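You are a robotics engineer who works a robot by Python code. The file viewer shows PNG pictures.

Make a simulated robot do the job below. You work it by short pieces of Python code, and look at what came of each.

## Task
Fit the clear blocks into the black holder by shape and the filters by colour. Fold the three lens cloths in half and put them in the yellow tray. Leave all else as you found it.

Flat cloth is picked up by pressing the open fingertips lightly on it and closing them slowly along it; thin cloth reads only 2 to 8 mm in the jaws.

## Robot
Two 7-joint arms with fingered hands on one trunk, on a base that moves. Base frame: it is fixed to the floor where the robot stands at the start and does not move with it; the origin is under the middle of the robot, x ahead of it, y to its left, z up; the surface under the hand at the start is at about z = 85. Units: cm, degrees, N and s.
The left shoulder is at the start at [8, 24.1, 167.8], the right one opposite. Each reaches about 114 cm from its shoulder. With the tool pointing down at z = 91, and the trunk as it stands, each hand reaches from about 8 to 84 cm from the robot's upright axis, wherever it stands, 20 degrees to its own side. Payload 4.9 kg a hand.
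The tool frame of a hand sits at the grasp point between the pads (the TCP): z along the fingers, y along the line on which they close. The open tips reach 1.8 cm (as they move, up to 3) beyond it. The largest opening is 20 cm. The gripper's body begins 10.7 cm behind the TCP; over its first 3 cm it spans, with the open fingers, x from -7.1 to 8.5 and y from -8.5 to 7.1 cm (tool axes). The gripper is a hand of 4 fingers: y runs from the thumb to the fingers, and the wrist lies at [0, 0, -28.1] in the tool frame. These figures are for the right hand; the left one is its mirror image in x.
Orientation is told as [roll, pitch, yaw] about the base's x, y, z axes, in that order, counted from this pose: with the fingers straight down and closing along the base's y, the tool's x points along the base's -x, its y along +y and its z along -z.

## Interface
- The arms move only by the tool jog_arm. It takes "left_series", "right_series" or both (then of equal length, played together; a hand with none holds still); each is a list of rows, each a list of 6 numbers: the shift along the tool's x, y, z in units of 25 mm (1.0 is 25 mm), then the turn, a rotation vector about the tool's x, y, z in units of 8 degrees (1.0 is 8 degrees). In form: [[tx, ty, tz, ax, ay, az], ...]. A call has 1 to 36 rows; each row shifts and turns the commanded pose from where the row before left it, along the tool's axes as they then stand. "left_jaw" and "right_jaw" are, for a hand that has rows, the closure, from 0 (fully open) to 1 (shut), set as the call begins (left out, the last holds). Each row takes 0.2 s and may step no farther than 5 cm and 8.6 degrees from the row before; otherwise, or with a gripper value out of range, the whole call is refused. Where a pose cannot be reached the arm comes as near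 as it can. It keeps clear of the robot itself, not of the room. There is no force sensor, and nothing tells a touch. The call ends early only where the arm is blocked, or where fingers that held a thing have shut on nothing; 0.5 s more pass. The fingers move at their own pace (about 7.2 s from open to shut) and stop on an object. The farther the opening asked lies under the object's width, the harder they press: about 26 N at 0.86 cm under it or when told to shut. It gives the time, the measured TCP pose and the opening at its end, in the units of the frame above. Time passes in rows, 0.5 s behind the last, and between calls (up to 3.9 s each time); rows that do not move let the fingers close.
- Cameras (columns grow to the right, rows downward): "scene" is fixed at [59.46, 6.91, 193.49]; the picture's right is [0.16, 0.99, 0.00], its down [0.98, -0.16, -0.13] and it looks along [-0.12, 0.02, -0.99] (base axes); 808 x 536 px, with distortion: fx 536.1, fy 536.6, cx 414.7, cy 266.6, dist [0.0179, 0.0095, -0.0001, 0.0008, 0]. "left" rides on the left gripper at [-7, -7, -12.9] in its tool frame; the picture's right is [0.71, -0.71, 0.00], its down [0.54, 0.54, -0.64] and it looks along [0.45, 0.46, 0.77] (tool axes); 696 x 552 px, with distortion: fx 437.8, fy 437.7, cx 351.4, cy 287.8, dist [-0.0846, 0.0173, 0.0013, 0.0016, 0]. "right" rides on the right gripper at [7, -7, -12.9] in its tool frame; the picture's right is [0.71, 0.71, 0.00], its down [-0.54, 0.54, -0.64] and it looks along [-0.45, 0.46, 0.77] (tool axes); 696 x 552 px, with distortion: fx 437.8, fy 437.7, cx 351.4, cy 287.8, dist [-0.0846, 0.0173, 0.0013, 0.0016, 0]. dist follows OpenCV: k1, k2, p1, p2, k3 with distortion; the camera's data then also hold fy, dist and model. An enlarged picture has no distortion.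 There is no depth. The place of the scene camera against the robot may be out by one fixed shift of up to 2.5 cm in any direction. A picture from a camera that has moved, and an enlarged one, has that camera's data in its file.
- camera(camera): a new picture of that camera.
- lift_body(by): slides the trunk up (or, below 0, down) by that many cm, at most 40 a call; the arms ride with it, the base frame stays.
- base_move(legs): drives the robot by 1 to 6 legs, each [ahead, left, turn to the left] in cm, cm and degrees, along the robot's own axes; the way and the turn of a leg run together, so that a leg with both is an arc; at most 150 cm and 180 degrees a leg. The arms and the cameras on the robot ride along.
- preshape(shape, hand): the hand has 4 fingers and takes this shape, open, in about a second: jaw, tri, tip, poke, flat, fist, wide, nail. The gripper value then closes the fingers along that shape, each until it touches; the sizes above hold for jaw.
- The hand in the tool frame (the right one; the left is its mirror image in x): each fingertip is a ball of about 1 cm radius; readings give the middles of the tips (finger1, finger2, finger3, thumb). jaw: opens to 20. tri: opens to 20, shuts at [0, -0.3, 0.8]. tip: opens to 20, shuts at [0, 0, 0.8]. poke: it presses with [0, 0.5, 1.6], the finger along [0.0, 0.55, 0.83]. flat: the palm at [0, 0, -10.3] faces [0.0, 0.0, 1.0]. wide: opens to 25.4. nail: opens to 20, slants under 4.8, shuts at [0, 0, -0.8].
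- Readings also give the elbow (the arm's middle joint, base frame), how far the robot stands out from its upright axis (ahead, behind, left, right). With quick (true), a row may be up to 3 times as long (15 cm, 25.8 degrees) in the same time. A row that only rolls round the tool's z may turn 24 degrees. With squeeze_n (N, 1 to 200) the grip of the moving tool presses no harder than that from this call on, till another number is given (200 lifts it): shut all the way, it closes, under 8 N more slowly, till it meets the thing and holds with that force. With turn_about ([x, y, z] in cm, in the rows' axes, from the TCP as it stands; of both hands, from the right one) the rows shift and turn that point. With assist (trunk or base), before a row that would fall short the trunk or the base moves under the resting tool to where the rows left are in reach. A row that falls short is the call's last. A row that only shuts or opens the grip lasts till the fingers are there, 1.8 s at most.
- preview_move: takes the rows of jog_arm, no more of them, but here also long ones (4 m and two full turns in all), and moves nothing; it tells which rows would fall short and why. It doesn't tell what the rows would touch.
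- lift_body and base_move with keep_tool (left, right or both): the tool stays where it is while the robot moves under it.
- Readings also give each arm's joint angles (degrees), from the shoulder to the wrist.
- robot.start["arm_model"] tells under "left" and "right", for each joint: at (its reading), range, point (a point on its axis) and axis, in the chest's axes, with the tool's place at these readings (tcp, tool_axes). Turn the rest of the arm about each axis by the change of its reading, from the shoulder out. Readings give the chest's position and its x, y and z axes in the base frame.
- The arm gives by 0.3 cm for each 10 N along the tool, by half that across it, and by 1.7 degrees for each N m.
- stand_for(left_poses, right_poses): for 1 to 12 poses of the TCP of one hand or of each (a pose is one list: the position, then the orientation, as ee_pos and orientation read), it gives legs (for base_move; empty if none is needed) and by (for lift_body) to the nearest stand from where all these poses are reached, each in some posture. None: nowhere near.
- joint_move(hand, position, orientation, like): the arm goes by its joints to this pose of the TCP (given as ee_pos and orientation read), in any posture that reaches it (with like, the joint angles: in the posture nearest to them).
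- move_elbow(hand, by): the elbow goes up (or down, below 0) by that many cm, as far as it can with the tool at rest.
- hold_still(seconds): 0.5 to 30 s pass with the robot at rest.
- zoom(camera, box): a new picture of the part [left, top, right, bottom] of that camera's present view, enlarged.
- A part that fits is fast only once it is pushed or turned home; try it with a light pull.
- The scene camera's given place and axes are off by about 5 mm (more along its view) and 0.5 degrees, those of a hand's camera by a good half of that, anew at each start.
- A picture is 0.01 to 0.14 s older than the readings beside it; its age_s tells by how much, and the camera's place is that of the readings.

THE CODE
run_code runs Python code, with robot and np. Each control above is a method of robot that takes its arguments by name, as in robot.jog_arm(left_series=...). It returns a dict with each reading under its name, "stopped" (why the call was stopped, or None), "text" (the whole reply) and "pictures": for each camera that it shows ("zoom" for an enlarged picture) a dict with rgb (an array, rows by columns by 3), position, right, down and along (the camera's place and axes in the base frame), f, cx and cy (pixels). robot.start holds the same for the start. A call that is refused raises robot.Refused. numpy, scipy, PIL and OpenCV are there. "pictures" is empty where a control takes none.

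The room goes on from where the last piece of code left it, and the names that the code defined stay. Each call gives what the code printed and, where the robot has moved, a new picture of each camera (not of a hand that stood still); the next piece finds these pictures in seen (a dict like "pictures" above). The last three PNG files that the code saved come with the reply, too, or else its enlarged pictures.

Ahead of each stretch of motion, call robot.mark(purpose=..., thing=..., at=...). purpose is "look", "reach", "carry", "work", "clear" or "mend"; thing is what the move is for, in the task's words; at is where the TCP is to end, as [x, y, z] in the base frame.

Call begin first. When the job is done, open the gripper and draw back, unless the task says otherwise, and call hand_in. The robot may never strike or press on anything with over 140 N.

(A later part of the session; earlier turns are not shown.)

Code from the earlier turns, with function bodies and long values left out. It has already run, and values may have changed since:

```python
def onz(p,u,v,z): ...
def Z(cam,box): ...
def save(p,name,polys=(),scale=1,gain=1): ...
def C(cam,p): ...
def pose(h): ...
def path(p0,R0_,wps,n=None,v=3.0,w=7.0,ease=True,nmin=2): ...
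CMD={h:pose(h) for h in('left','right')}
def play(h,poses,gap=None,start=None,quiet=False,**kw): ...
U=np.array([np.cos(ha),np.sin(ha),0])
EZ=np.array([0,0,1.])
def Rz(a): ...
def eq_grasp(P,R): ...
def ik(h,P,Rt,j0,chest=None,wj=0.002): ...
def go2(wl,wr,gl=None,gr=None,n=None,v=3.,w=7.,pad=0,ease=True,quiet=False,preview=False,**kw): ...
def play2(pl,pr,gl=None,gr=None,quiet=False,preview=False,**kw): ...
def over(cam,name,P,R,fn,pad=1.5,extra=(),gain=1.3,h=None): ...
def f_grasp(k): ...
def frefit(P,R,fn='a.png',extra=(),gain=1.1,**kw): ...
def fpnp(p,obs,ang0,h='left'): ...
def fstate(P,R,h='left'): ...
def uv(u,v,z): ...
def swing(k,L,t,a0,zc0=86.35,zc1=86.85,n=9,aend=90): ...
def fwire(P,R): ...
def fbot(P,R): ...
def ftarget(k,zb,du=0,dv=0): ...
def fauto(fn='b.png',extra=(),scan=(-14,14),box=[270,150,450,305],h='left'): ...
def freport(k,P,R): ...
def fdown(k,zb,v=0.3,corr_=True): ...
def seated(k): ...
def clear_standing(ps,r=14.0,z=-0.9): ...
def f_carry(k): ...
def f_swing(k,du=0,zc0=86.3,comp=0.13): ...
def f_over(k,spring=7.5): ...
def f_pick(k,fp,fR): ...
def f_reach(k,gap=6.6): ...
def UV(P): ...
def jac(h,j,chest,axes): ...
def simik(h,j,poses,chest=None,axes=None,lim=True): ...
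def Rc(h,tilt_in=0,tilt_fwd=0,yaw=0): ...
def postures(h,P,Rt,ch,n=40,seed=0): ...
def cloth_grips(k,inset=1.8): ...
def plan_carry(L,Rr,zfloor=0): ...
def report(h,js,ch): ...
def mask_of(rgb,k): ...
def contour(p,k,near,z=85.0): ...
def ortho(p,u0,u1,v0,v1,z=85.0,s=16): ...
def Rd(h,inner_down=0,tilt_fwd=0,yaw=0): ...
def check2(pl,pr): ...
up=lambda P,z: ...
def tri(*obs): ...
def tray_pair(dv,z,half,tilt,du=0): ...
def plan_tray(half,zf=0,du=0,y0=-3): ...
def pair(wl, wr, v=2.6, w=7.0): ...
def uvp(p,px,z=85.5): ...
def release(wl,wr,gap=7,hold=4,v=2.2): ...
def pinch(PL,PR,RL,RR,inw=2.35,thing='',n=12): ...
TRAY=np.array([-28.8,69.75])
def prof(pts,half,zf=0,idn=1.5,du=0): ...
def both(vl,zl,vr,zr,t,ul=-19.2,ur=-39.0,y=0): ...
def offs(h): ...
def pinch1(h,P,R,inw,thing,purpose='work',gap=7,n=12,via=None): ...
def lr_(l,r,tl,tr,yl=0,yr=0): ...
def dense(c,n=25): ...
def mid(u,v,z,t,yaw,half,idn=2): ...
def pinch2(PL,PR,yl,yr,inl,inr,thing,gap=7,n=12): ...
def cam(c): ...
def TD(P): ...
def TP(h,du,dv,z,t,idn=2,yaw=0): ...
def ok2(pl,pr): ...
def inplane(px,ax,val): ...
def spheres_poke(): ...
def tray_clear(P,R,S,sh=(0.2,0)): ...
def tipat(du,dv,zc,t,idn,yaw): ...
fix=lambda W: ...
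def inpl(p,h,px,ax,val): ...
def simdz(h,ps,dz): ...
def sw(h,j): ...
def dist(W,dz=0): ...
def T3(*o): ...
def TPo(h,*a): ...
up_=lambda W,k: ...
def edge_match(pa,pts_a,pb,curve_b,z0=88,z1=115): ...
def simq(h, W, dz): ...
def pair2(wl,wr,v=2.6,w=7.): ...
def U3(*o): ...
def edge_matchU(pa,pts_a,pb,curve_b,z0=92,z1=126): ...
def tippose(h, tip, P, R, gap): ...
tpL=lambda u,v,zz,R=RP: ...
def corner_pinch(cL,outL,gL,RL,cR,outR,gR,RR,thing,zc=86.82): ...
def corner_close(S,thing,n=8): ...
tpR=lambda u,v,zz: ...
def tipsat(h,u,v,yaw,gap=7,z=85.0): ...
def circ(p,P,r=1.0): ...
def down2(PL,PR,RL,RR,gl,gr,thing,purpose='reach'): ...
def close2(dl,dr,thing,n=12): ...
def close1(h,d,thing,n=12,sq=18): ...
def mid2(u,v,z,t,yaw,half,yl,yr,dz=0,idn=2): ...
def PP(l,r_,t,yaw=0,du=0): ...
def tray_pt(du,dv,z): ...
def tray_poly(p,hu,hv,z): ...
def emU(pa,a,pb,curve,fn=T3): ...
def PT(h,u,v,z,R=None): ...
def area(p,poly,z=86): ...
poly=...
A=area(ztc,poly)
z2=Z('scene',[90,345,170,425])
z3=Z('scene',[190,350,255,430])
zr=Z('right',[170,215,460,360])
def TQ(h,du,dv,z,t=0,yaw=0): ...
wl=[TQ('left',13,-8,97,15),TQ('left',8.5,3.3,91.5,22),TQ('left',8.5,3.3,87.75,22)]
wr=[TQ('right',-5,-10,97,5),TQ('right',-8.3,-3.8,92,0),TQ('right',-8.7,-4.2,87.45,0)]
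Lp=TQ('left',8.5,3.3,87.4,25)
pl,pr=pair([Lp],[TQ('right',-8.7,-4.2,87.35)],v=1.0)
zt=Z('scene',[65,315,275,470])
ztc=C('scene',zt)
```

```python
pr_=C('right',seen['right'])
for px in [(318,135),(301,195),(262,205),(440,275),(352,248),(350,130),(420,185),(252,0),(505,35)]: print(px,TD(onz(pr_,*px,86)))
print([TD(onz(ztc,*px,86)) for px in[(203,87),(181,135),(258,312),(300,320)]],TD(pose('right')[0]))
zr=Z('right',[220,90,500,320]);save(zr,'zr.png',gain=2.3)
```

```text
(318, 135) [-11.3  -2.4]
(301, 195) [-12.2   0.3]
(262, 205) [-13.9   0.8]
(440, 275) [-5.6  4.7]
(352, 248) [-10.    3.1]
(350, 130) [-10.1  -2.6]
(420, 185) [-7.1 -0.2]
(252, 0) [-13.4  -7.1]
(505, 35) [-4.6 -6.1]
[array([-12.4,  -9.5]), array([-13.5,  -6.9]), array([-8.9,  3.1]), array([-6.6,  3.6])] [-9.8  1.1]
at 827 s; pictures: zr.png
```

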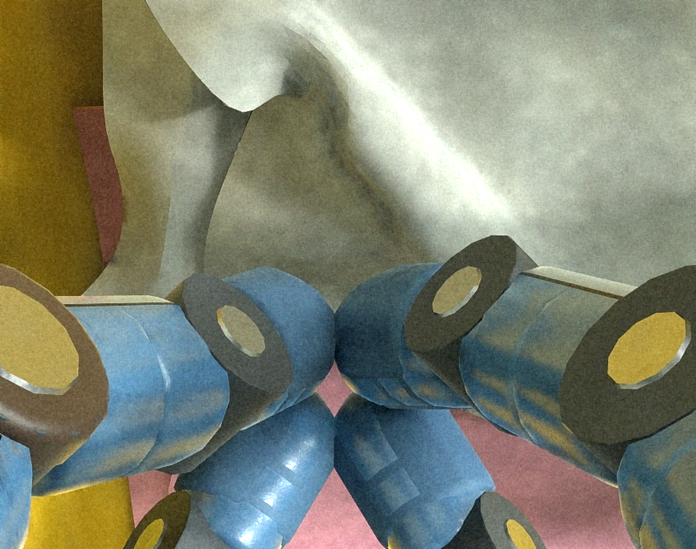

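```python
robot.mark(purpose='work',thing='white lens cloth',at=[float(x) for x in TQ('right',-12.6,1.6,87.3)[0]])
r=play('right',path(*CMD['right'],[TQ('right',-10.1,0.4,88.6),TQ('right',-10.1,0.4,87.35)],v=1.0),quiet=True);print(offs('right'),pose('right')[0][2])
r=play('right',path(*CMD['right'],[TQ('right',-12.6,1.6,87.25)],v=0.6),quiet=True);print(offs('right'))
robot.mark(purpose='work',thing='white lens cloth',at=[float(x) for x in TQ('left',11.8,-4.6,87.3,8)[0]])
ps_=path(*CMD['left'],[TQ('left',8.3,3.0,89.6,23),TQ('left',6.8,-1,91.5,15),TQ('left',6.0,-2.8,90.5,11)],v=1.3)
r=play('left',ps_,quiet=True)
zt=Z('scene',[65,315,275,470]);ztc=C('scene',zt);save(zt,'zt.png',gain=1.5)
```

```text
[-0.01 -0.05  0.17] 87.64
[0.07 0.31 0.31]
at 833 s; pictures: scene, right, left, zt.png
```

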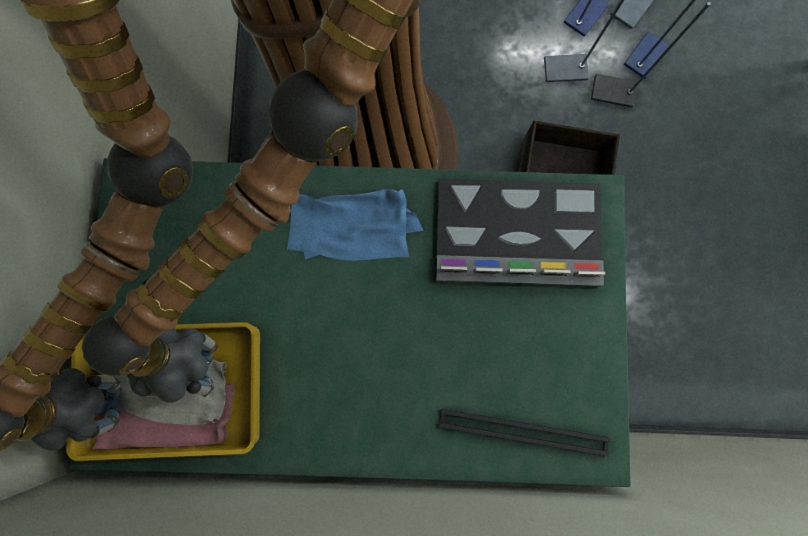

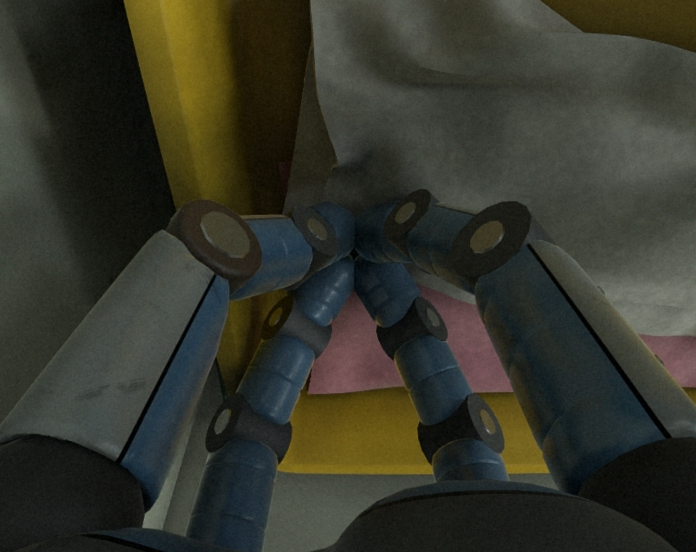

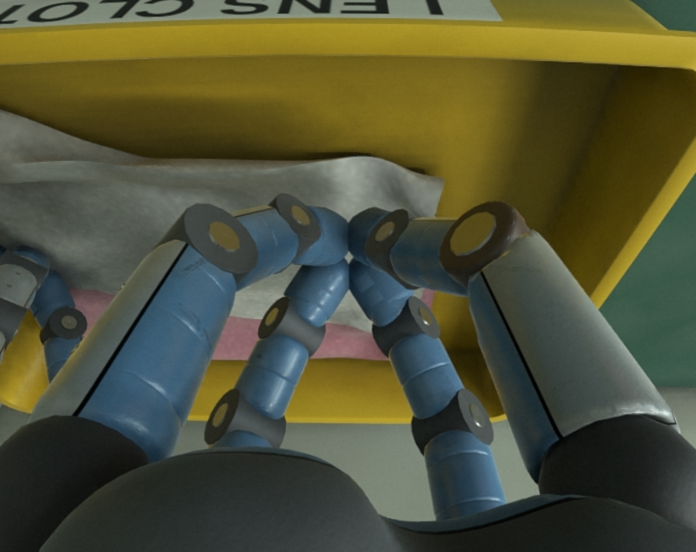

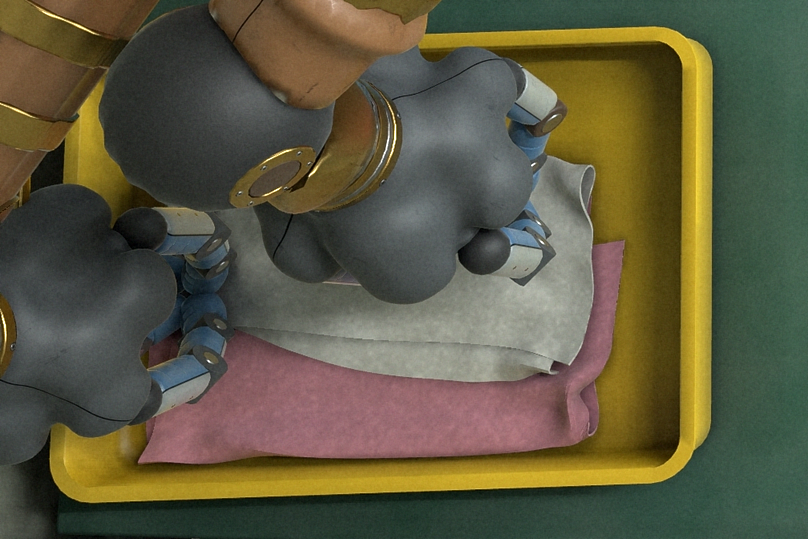

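```python
r=play('left',path(*CMD['left'],[TQ('left',5.6,-3.3,88.6,10),TQ('left',5.6,-3.3,87.45,10)],v=1.0),quiet=True);print(offs('left'),pose('left')[0][2])
r=play('left',path(*CMD['left'],[TQ('left',9.6,-4.5,87.35,9)],v=0.7),quiet=True);print(offs('left'))
robot.mark(purpose='clear',thing='white lens cloth',at=[float(x) for x in uv(0,52,100)])
wl=[TQ('left',9.6,-4.5,89.5,9),TQ('left',11,-6,96,10),(uv(3,53,100),Rd('left',2,8,0))]
wr=[TQ('right',-12.2,1.6,89.5),TQ('right',-10,-2,96,4),(uv(-20,50,100),Rd('right',2,8,0))]
pl,pr=pair(wl,wr,v=1.8)
if ok2(pl,pr): r=play2(pl,pr,quiet=True)
zt=Z('scene',[65,315,275,470]);ztc=C('scene',zt);save(zt,'zt.png',gain=1.5)
```

```text
[ 0.07 -0.34  0.22] 87.37
[ 0.04 -0.31  0.35]
at 842 s; pictures: scene, right, left, zt.png
```

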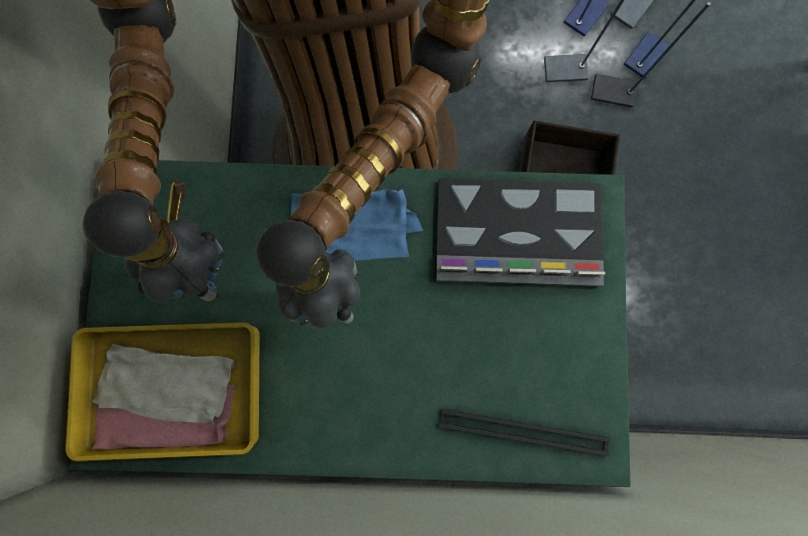

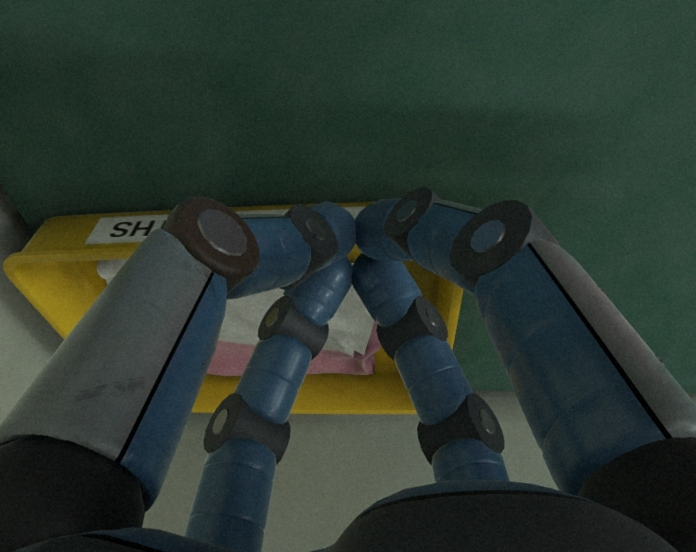

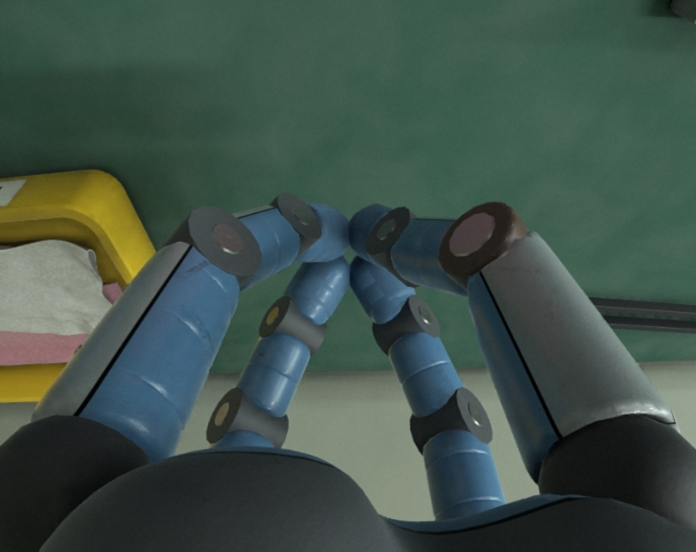

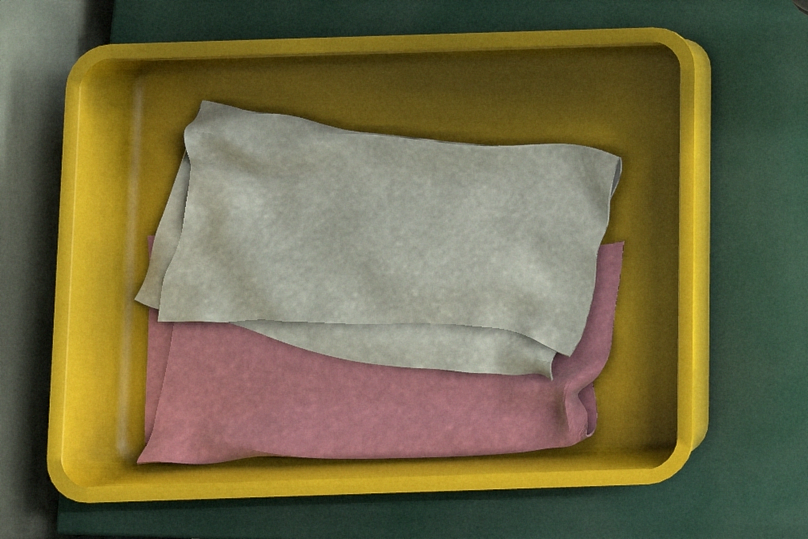

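```python
poly=[(202,100),(290,116),(360,132),(500,146),(570,144),(621,158),(610,210),(598,250),(588,320),(570,356),(552,378),(440,370),(350,359),(240,323),(159,321),(135,300),(160,232),(186,152),(185,130)]
A=area(ztc,poly,85.8);print(A,A/(24.7*26))
for nm,px in [('TR',(135,300)),('BR',(159,321)),('BL',(570,356)),('TL',(552,378))]: print(nm,TD(onz(ztc,*px,86)))
for px in [(300,38),(300,497),(600,485),(600,29)]: print(TD(onz(ztc,*px,90)))
print(TD(onz(ztc,711,250,90)),TD(onz(ztc,56,300,90)))
wl=[(uv(10,46,96),Rd('left',0,4,0)),PT('left',14.3,41.3,91.5)]
wr=[(uv(-12,44,96),Rd('right',0,4,0)),PT('right',-7.5,40.6,91.5)]
pl,pr=pair(wl,wr,v=2.2);check2(pl,pr)
if ok2(pl,pr):
    robot.mark(purpose='reach',thing='blue lens cloth',at=[float(x) for x in wl[-1][0]])
    r=play2(pl,pr)
    zb=Z('scene',[265,165,445,285]);zbc=C('scene',zb);save(zb,'zb.png',gain=1.4)
```

```text
300.7 0.46823419495484275
TR [-15.8   2.1]
BR [-14.4   3.3]
BL [8.5 6.2]
TL [7.5 7.3]
[ -5.  -11.9]
[-4.4 12.4]
[11.5 12.4]
[ 11.4 -11.7]
[17.5  0.4] [-17.7   1.6]
left j3 -12..-6 j4min 105 j6min -109 j7 -30..-19 elbowU 21..25 elbow r min 25 zmin 112 wristU min 3
right j3 15..30 j4min 122 j6min -110 j7 -31..-11 elbowU -30..-28 elbow r min 30 zmin 113 wristU min -19
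left t 845.3 pos [43.2, 6.05, 91.55] ori [0.0, 0.1, -145.9] gap 0.44 | cmd [43.24  6.34 91.5 ] [   0.      0.   -145.76] 
  j [-20.4, -7.1, -6.4, 113.5, -1.0, -106.4, -29.5] elbow [6.5, 24.2, 111.9] tips [[-1.33, -0.03, 0.91], [0.0, 1.29, 0.89], [1.29, 0.06, 0.92], [0.01, -1.31, 0.88]] stopped None
right t 845.3 pos [38.51, -14.96, 91.45] ori [0.2, -0.1, -55.7] gap 0.46 | cmd [ 38.49 -14.95  91.5 ] [  0.     0.   -55.76] 
  j [-34.2, -18.1, 13.3, 122.4, 4.1, -104.4, -11.5] elbow [0.3, -30.5, 113.1] tips [[1.24, 0.0, 0.91], [0.05, 1.31, 0.77], [-1.47, 0.03, 0.91], [-0.02, -1.22, 0.76]] stopped None
at 845 s; pictures: scene, right, left, zb.png
```

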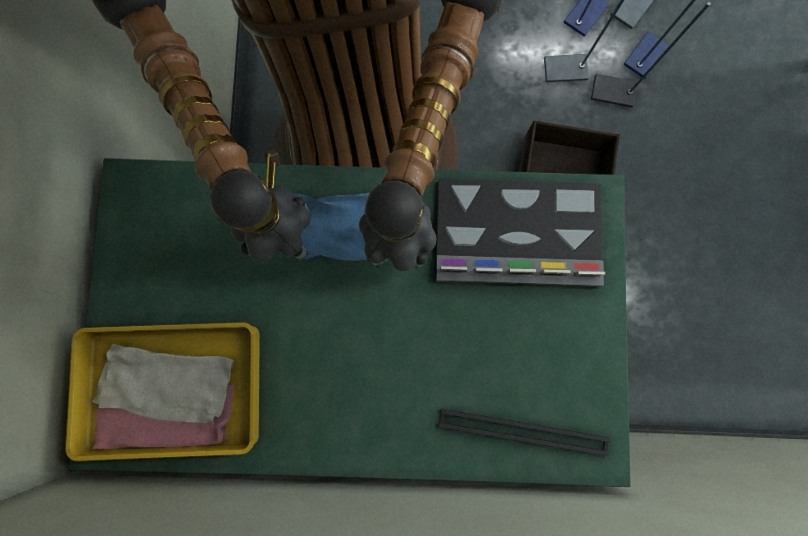

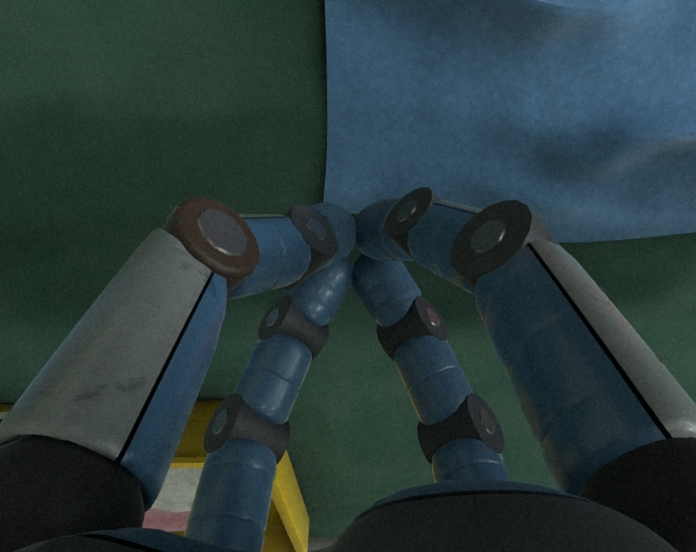

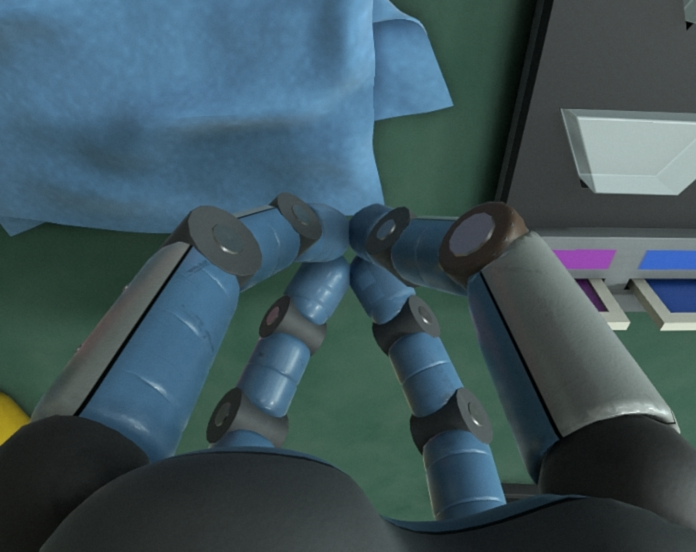

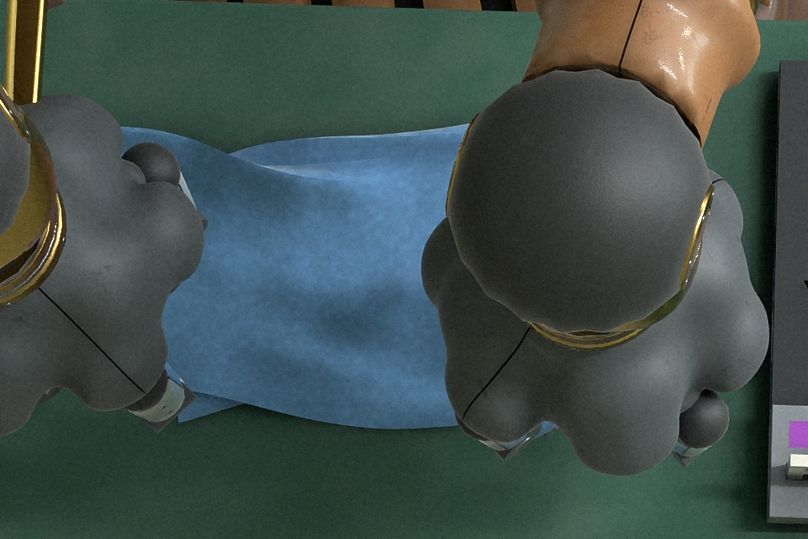

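```python
TRAY=TRAY+np.array([-0.25,0.3])
robot.mark(purpose='work',thing='blue lens cloth',at=[float(x) for x in uv(17.3,56,86.7)])
pl,pr=pair([PT('left',14.5,41.2,88.3),PT('left',14.5,41.2,86.7)],[PT('right',-7.7,40.5,88.3),PT('right',-7.7,40.5,86.75)],v=1.2);play2(pl,pr,quiet=True);print(offs('left'),offs('right'))
pl,pr=pair([PT('left',15.2,48,86.7),PT('left',17.3,56,86.7)],[PT('right',-7,47.5,86.75),PT('right',-5,55.8,86.75)],v=1.6);r=play2(pl,pr,quiet=True);print(offs('left'),offs('right'))
zb=Z('scene',[265,195,465,355]);zbc=C('scene',zb);save(zb,'zb.png',gain=1.4)
```

```text
[-0.15 -0.24  0.33] [ 0.09 -0.03  0.31]
[-0.31 -0.29  0.32] [-0.02 -0.06  0.25]
at 850 s; pictures: scene, right, left, zb.png
```

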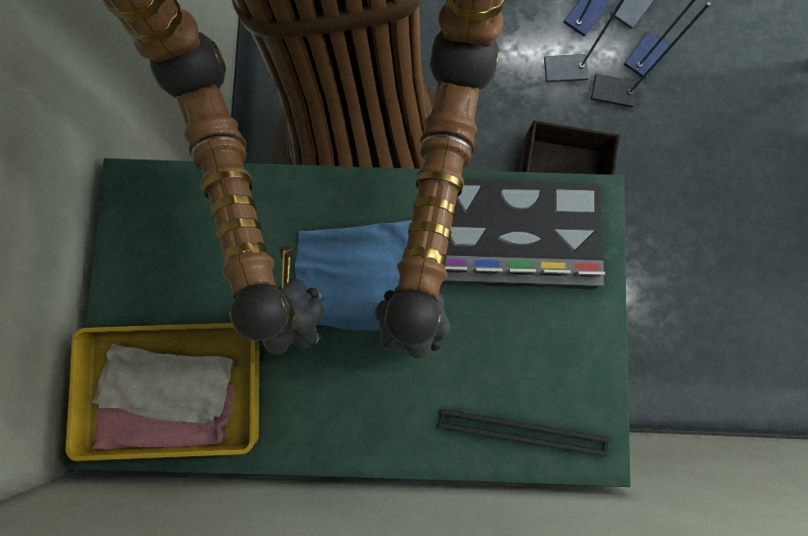

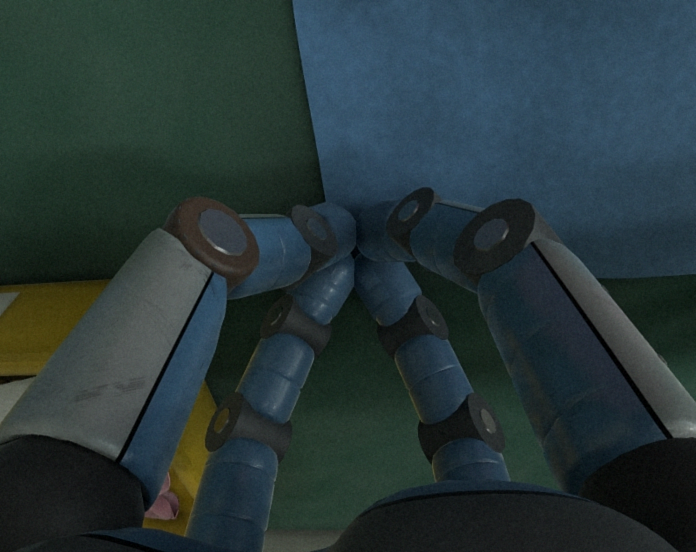

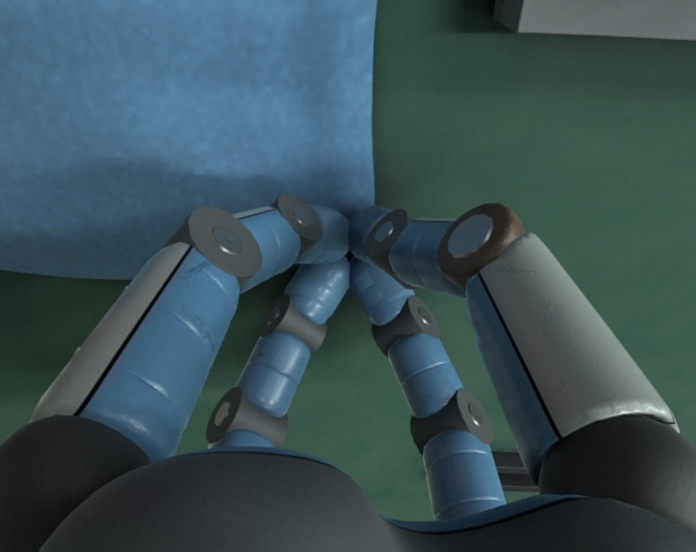

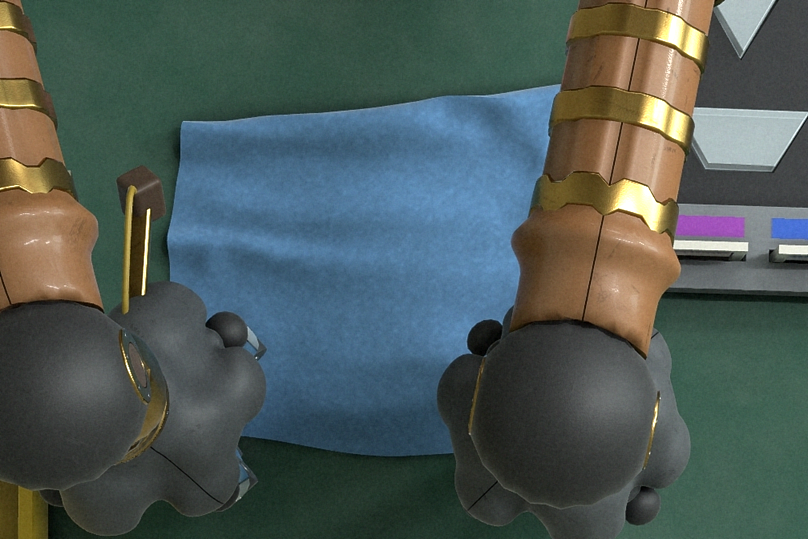

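```python
robot.mark(purpose='work',thing='blue lens cloth',at=[float(x) for x in uv(19.4,73.5,86.7)])
pl,pr=pair([PT('left',18.8,64,86.68),PT('left',19.4,73.5,86.65)],[PT('right',-3.4,63.8,86.75),PT('right',-2.9,73.3,86.75)],v=1.6);r=play2(pl,pr,quiet=True);print(offs('left'),offs('right'))
z1=Z('scene',[275,255,465,425]);save(z1,'z1.png',gain=1.4);z1c=C('scene',z1)
```

```text
[-0.21 -0.18  0.35] [-0.08  0.05  0.27]
at 854 s; pictures: scene, right, left, z1.png
```

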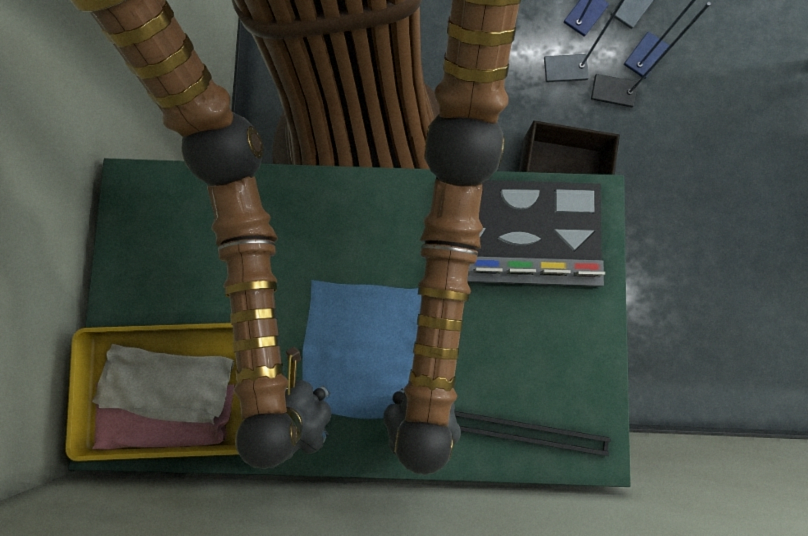

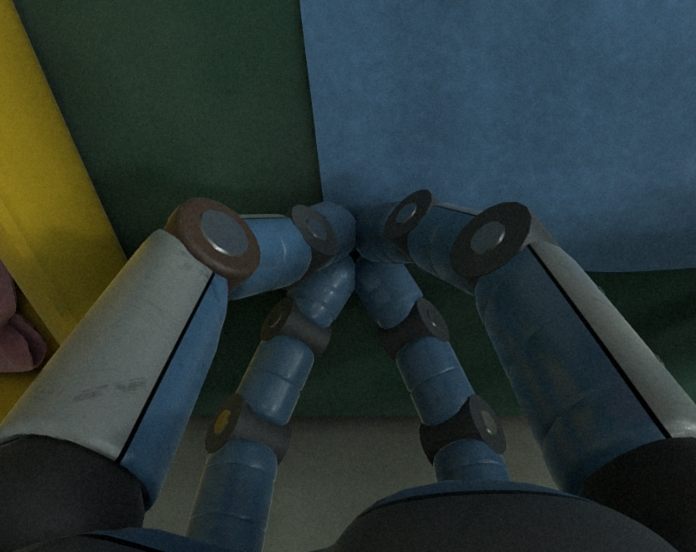

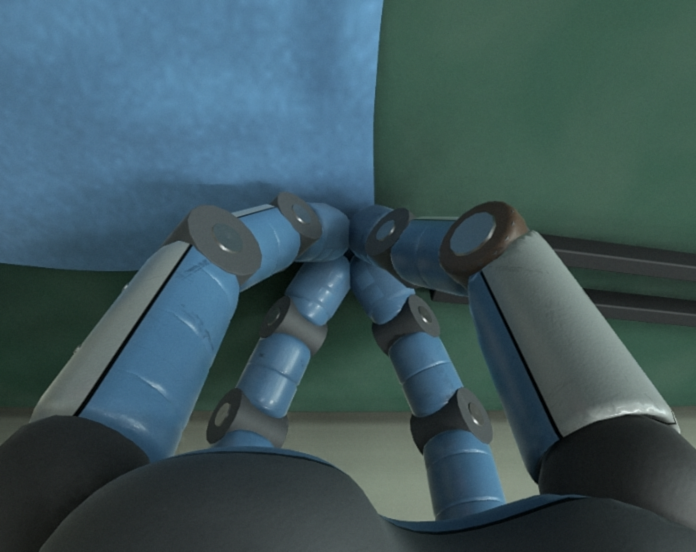

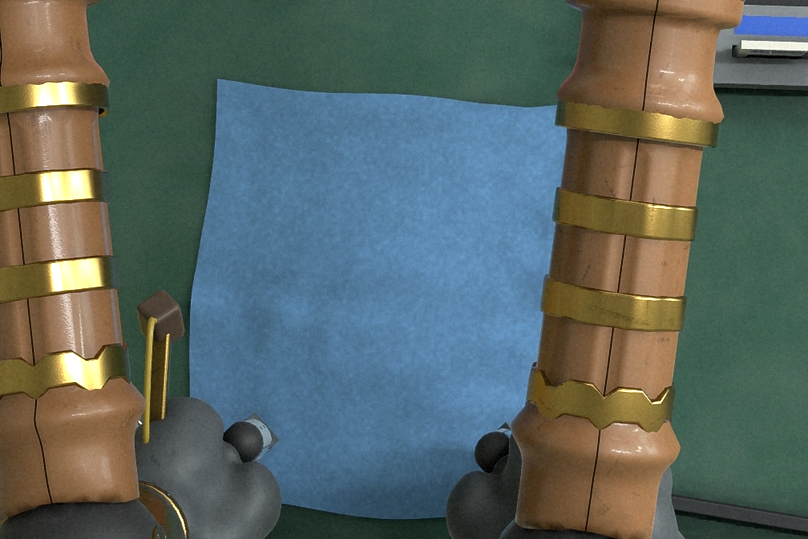

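```python
for px in [(218,80),(212,170),(197,270),(190,330),(400,95),(555,106),(400,519)]: print(px,uvp(z1c,px,85.0))
wl=[PT('left',19.3,73.4,88.8),PT('left',20.2,68,91.3,Rd('left',1,0,0)),PT('left',20.7,62.2,90.3,Rd('left',2,0,0))]
wr=[PT('right',-2.9,73.2,88.8),PT('right',-3.4,68,91.3,Rd('right',1,0,0)),PT('right',-4.0,61.5,90.3,Rd('right',2,0,0))]
pl,pr=pair(wl,wr,v=1.5)
robot.mark(purpose='reach',thing='blue lens cloth',at=[float(x) for x in wl[-1][0]])
k=3
play2(pl[:k],pr[:k],quiet=True);r=play2(pl[k:],pr[k:],gl=7,gr=7,quiet=True)
z1=Z('scene',[275,265,465,435]);save(z1,'z1.png',gain=1.4);z1c=C('scene',z1)
```

```text
(218, 80) [-3.73 48.02]
(212, 170) [-3.78 53.75]
(197, 270) [-4.36 60.04]
(190, 330) [-4.58 63.77]
(400, 95) [ 7.9 48.6]
(555, 106) [17.79 48.98]
(400, 519) [ 9.04 74.83]
at 858 s; pictures: scene, right, left, z1.png
```

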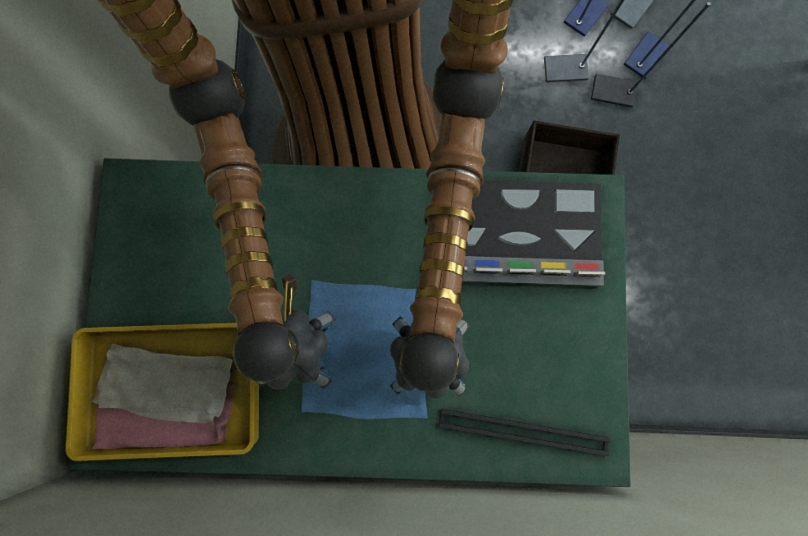

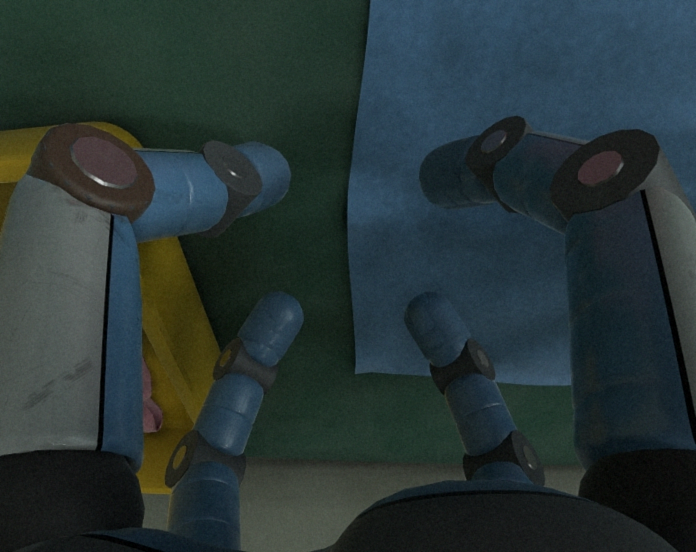

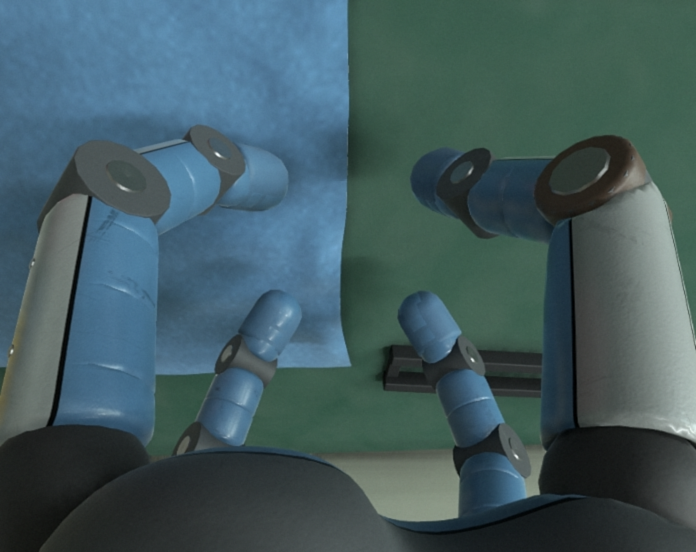

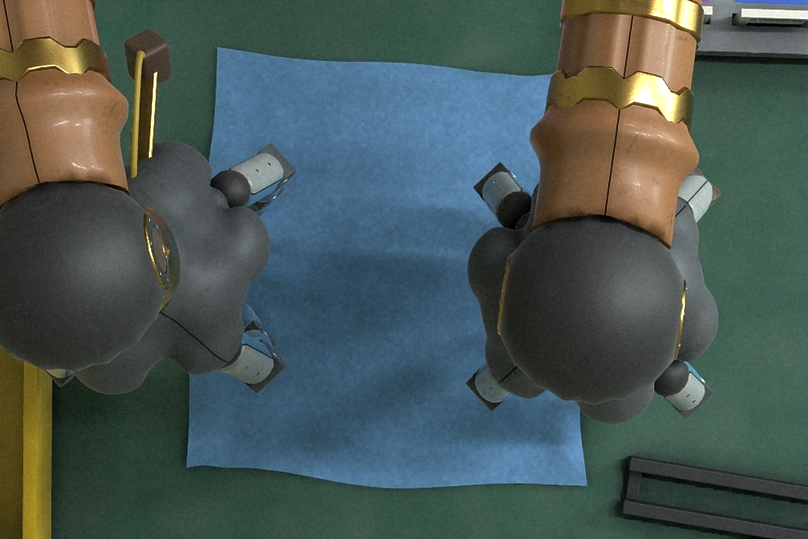

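```python
pl_=C('left',seen['left']);pr_=C('right',seen['right'])
print([uvp(z1c,px,85.0) for px in [(217,48),(187,466),(587,486),(548,75),(500,74)]])
print('R',[uvp(pr_,px,85.0) for px in [(371,0),(355,130),(347,215),(352,300),(356,373)]])
print('L',[uvp(pl_,px,85.0) for px in [(348,0),(348,100),(346,200),(341,290),(351,366)]])
print(offs('left'),offs('right'))
```

```text
[array([-3.79, 48.  ]), array([-4.16, 73.98]), array([20.57, 74.39]), array([17.35, 49.04]), array([14.29, 49.08])]
R [array([-3.84, 53.39]), array([-4.37, 58.15]), array([-4.72, 62.25]), array([-4.47, 67.64]), array([-4.2 , 73.95])]
L [array([20.55, 53.67]), array([20.54, 57.34]), array([20.41, 62.05]), array([20.08, 67.71]), array([20.62, 74.3 ])]
[-0.14 -0.26  0.18] [-0.06 -0.06  0.04]
at 858 s; pictures: none, as the robot has not moved
```

```python
r=down2(uv(20.4,61.6,86.86),uv(-4.4,61.0,86.86),Rd('left',2,-0.3,-1),Rd('right',2,0,0),7,7,'blue lens cloth')
r=close2(-(Rz(-1)@U)*2.6,U*2.5,'blue lens cloth')
robot.mark(purpose='carry',thing='blue lens cloth',at=[float(x) for x in CMD['left'][0]+3.0*EZ])
pl,pr=pair([(CMD['left'][0]+3.0*EZ,CMD['left'][1])],[(CMD['right'][0]+3.0*EZ,CMD['right'][1])],v=1.2);r=play2(pl,pr)
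z1=Z('scene',[275,265,465,435]);save(z1,'z1.png',gain=1.4);z1c=C('scene',z1)
```

```text
left t 859.4 pos [64.33, 8.47, 87.06] ori [-1.5, 0.9, -146.9] gap 7.02 | cmd [64.47  8.8  86.68] [  -1.63    1.2  -146.78] 
  j [-13.3, 17.0, -4.4, 78.8, -0.4, -96.2, -39.6] elbow [24.4, 20.0, 115.3] tips [[-4.56, 0.0, 0.78], [0.04, 4.4, 0.85], [4.55, 0.05, 0.79], [0.0, -4.5, 0.75]] stopped None
right t 859.4 pos [59.19, -15.67, 87.02] ori [-1.1, -1.2, -55.8] gap 7.15 | cmd [ 59.17 -15.66  86.82] [ -1.41  -1.41 -55.74] 
  j [-28.9, 8.5, 21.6, 90.7, -4.7, -98.9, -27.2] elbow [17.9, -20.3, 113.2] tips [[4.4, 0.01, 0.81], [-0.12, 4.56, 0.64], [-4.44, -0.01, 0.77], [0.01, -4.43, 0.78]] stopped None
left t 863.3 pos [63.87, 6.01, 87.45] ori [-1.6, 1.0, -146.8] gap 0.0 | cmd [63.94  6.25 87.08] [  -1.63    1.2  -146.78] 
  j [-15.2, 17.4, -5.1, 78.9, -0.3, -96.7, -36.8] elbow [24.5, 19.3, 115.4] tips [[-1.04, 0.34, 1.14], [0.02, 1.22, 0.73], [1.02, 0.27, 0.87], [0.07, -0.5, 1.01]] stopped None
right t 863.3 pos [59.58, -13.23, 87.34] ori [-1.4, -1.4, -55.8] gap 0.22 | cmd [ 59.63 -13.2   87.22] [ -1.41  -1.41 -55.74] 
  j [-30.2, 9.7, 20.3, 89.6, -5.4, -99.2, -24.7] elbow [18.6, -19.5, 113.4] tips [[1.63, -0.03, -0.2], [-0.06, 1.46, 0.99], [-1.19, 0.1, 0.57], [-0.03, -0.53, 1.1]] stopped None
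left t 864.8 pos [63.83, 6.05, 90.25] ori [-1.7, 0.9, -146.8] gap 0.0 | cmd [63.94  6.25 90.08] [  -1.63    1.2  -146.78] 
  j [-15.1, 17.5, -5.2, 82.7, -0.2, -100.7, -36.9] elbow [24.6, 19.3, 115.4] tips [[-1.02, 0.21, 0.98], [0.0, 1.13, 0.58], [1.07, 0.05, 0.93], [0.02, -0.76, 0.95]] stopped None
right t 864.8 pos [59.57, -13.25, 90.29] ori [-1.3, -1.4, -55.8] gap 0.18 | cmd [ 59.63 -13.2   90.22] [ -1.41  -1.41 -55.74] 
  j [-30.0, 9.9, 20.0, 93.5, -5.3, -103.2, -25.0] elbow [18.7, -19.5, 113.5] tips [[1.63, 0.12, -0.18], [-0.06, 1.46, 0.99], [-1.19, 0.1, 0.57], [-0.03, -0.53, 1.1]] stopped None
at 865 s; pictures: scene, right, left, z1.png
```

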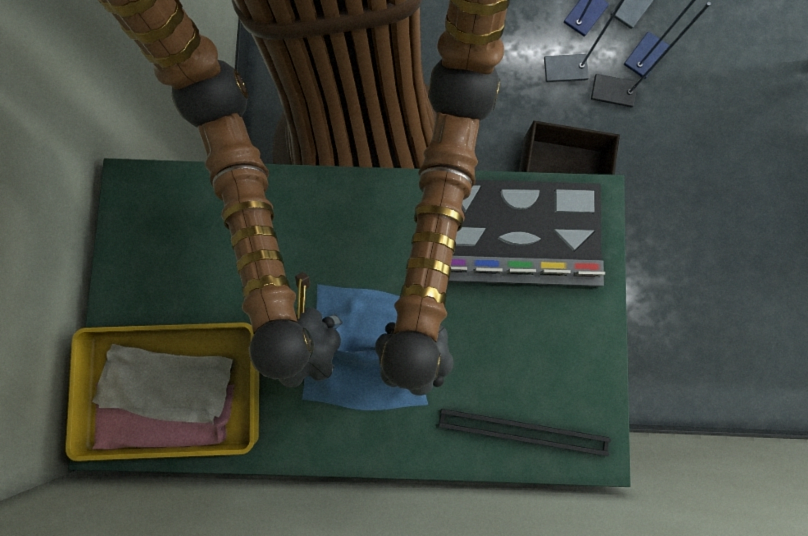

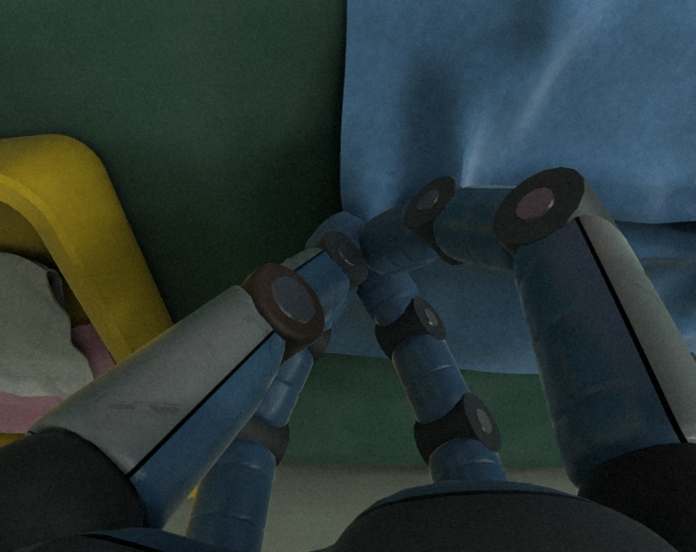

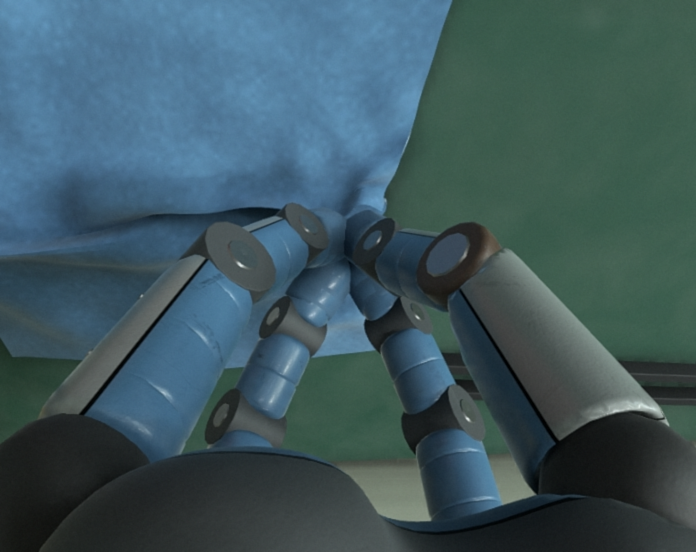

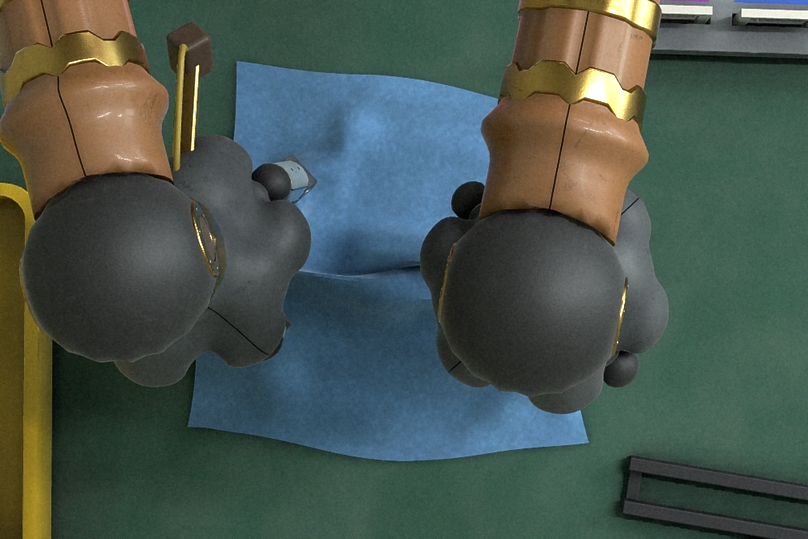

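```python
print(UV(CMD['left'][0]),UV(CMD['right'][0]))
a=mid2(7.9,61.4,95,4,-1,9.8,-1,0);b=mid2(7.5,61.6,103.5,12,1,9.8,1,1)
pl,pr=pair([a[0],b[0]],[a[1],b[1]],v=1.5)
if ok2(pl,pr):
    robot.mark(purpose='work',thing='blue lens cloth',at=[float(x) for x in b[0][0]])
    r=play2(pl,pr)
    z1=Z('scene',[270,290,450,420]);save(z1,'z1.png',gain=1.4);z1c=C('scene',z1)
```

```text
[18.08 61.64 90.08] [-1.83 61.05 90.22]
left t 867.6 pos [63.47, 5.27, 103.69] ori [6.9, 9.7, -144.2] gap 0.29 | cmd [ 63.58   5.52 103.5 ] [   7.16    9.85 -143.93] 
  j [-15.6, 14.1, -6.4, 105.7, -3.1, -108.5, -34.1] elbow [22.2, 19.7, 114.5] tips [[-1.09, 0.18, 0.94], [0.03, 1.4, 0.74], [1.14, 0.26, 0.77], [-0.05, -1.04, 0.77]] stopped None
right t 867.6 pos [60.27, -13.85, 103.52] ori [7.1, -9.7, -55.6] gap 0.18 | cmd [ 60.26 -13.79 103.5 ] [  7.16  -9.85 -55.59] 
  j [-30.3, 8.5, 17.3, 113.3, -9.5, -110.8, -26.2] elbow [17.8, -19.8, 113.2] tips [[1.63, 0.12, -0.18], [-0.06, 1.46, 0.99], [-1.19, 0.1, 0.57], [-0.03, -0.53, 1.1]] stopped None
at 868 s; pictures: scene, right, left, z1.png
```

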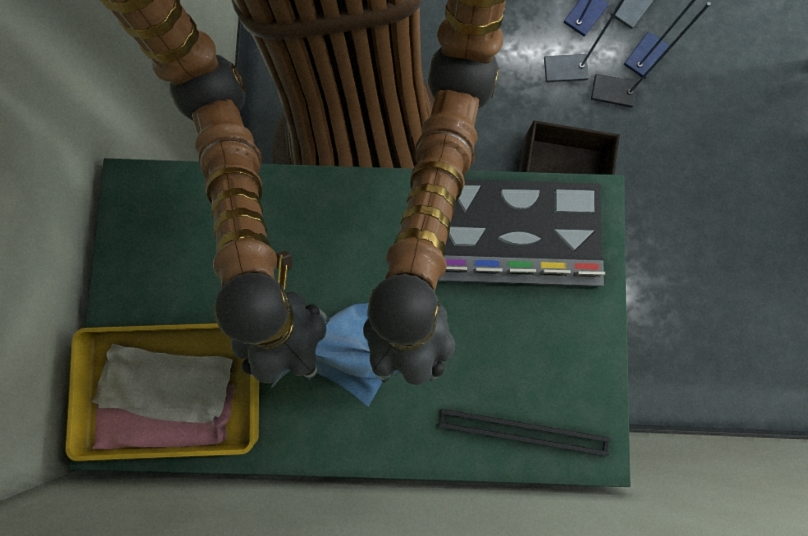

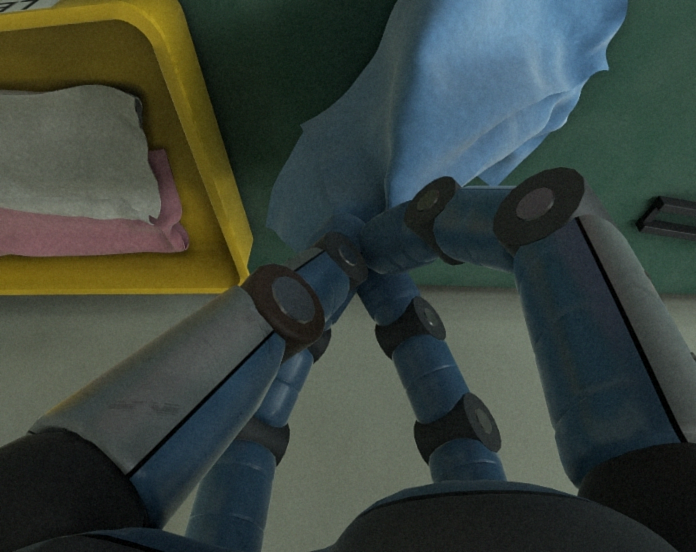

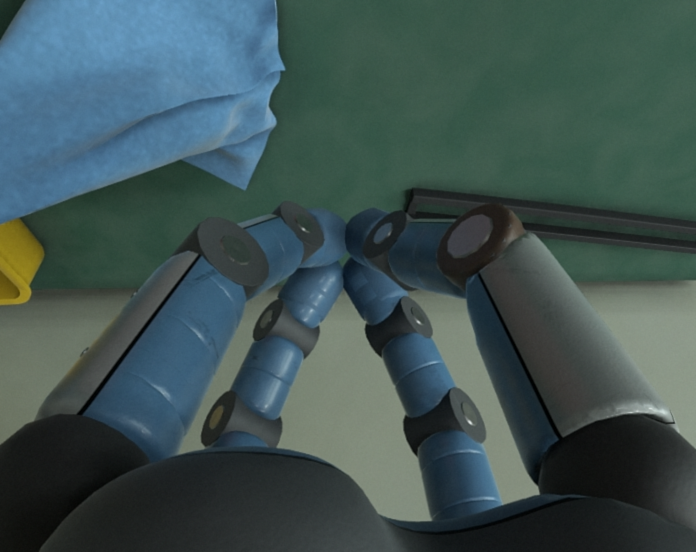

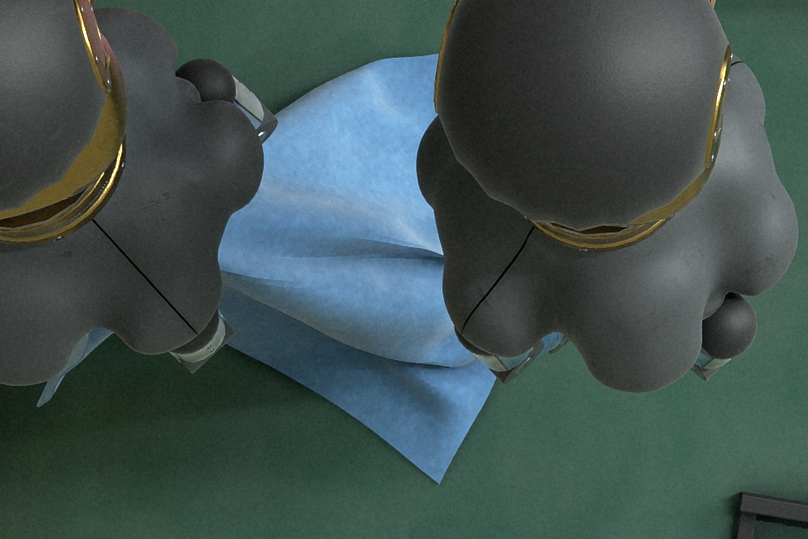

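```python
wl=[(uv(21,61.5,100.5),Rd('left',2,8,0)),(uv(25,61.5,95.5),Rd('left',3,0,0))]
wr=[(uv(-2.3,61.5,97),Rd('right',2,7,1)),(uv(-2.6,61.3,90.3),Rd('right',2,0,0))]
pl,pr=pair(wl,wr,v=1.0)
if ok2(pl,pr):
    robot.mark(purpose='mend',thing='blue lens cloth',at=[float(x) for x in wr[-1][0]])
    r=play2(pl,pr,gl=11)
    z1=Z('scene',[275,265,465,435]);save(z1,'z1.png',gain=1.4);z1c=C('scene',z1)
```

```text
left t 871.8 pos [65.0, 12.87, 95.66] ori [-2.4, 2.0, -145.8] gap 11.0 | cmd [65.09 13.08 95.5 ] [  -2.12    2.12 -145.8 ] 
  j [-9.8, 17.4, -3.9, 90.3, -2.0, -107.8, -43.0] elbow [24.9, 21.0, 115.4] tips [[-6.54, 0.06, 1.0], [0.0, 6.42, 0.82], [6.5, -0.05, 0.77], [0.01, -6.53, 0.8]] stopped None
right t 871.8 pos [59.76, -14.02, 90.36] ori [-1.2, -1.7, -55.7] gap 0.18 | cmd [ 59.74 -14.    90.3 ] [ -1.41  -1.41 -55.74] 
  j [-31.2, 9.9, 22.2, 93.7, -6.0, -103.0, -26.3] elbow [18.7, -19.4, 113.5] tips [[1.63, 0.12, -0.18], [-0.06, 1.46, 0.99], [-1.19, 0.1, 0.57], [-0.03, -0.53, 1.1]] stopped None
at 872 s; pictures: scene, right, left, z1.png
```

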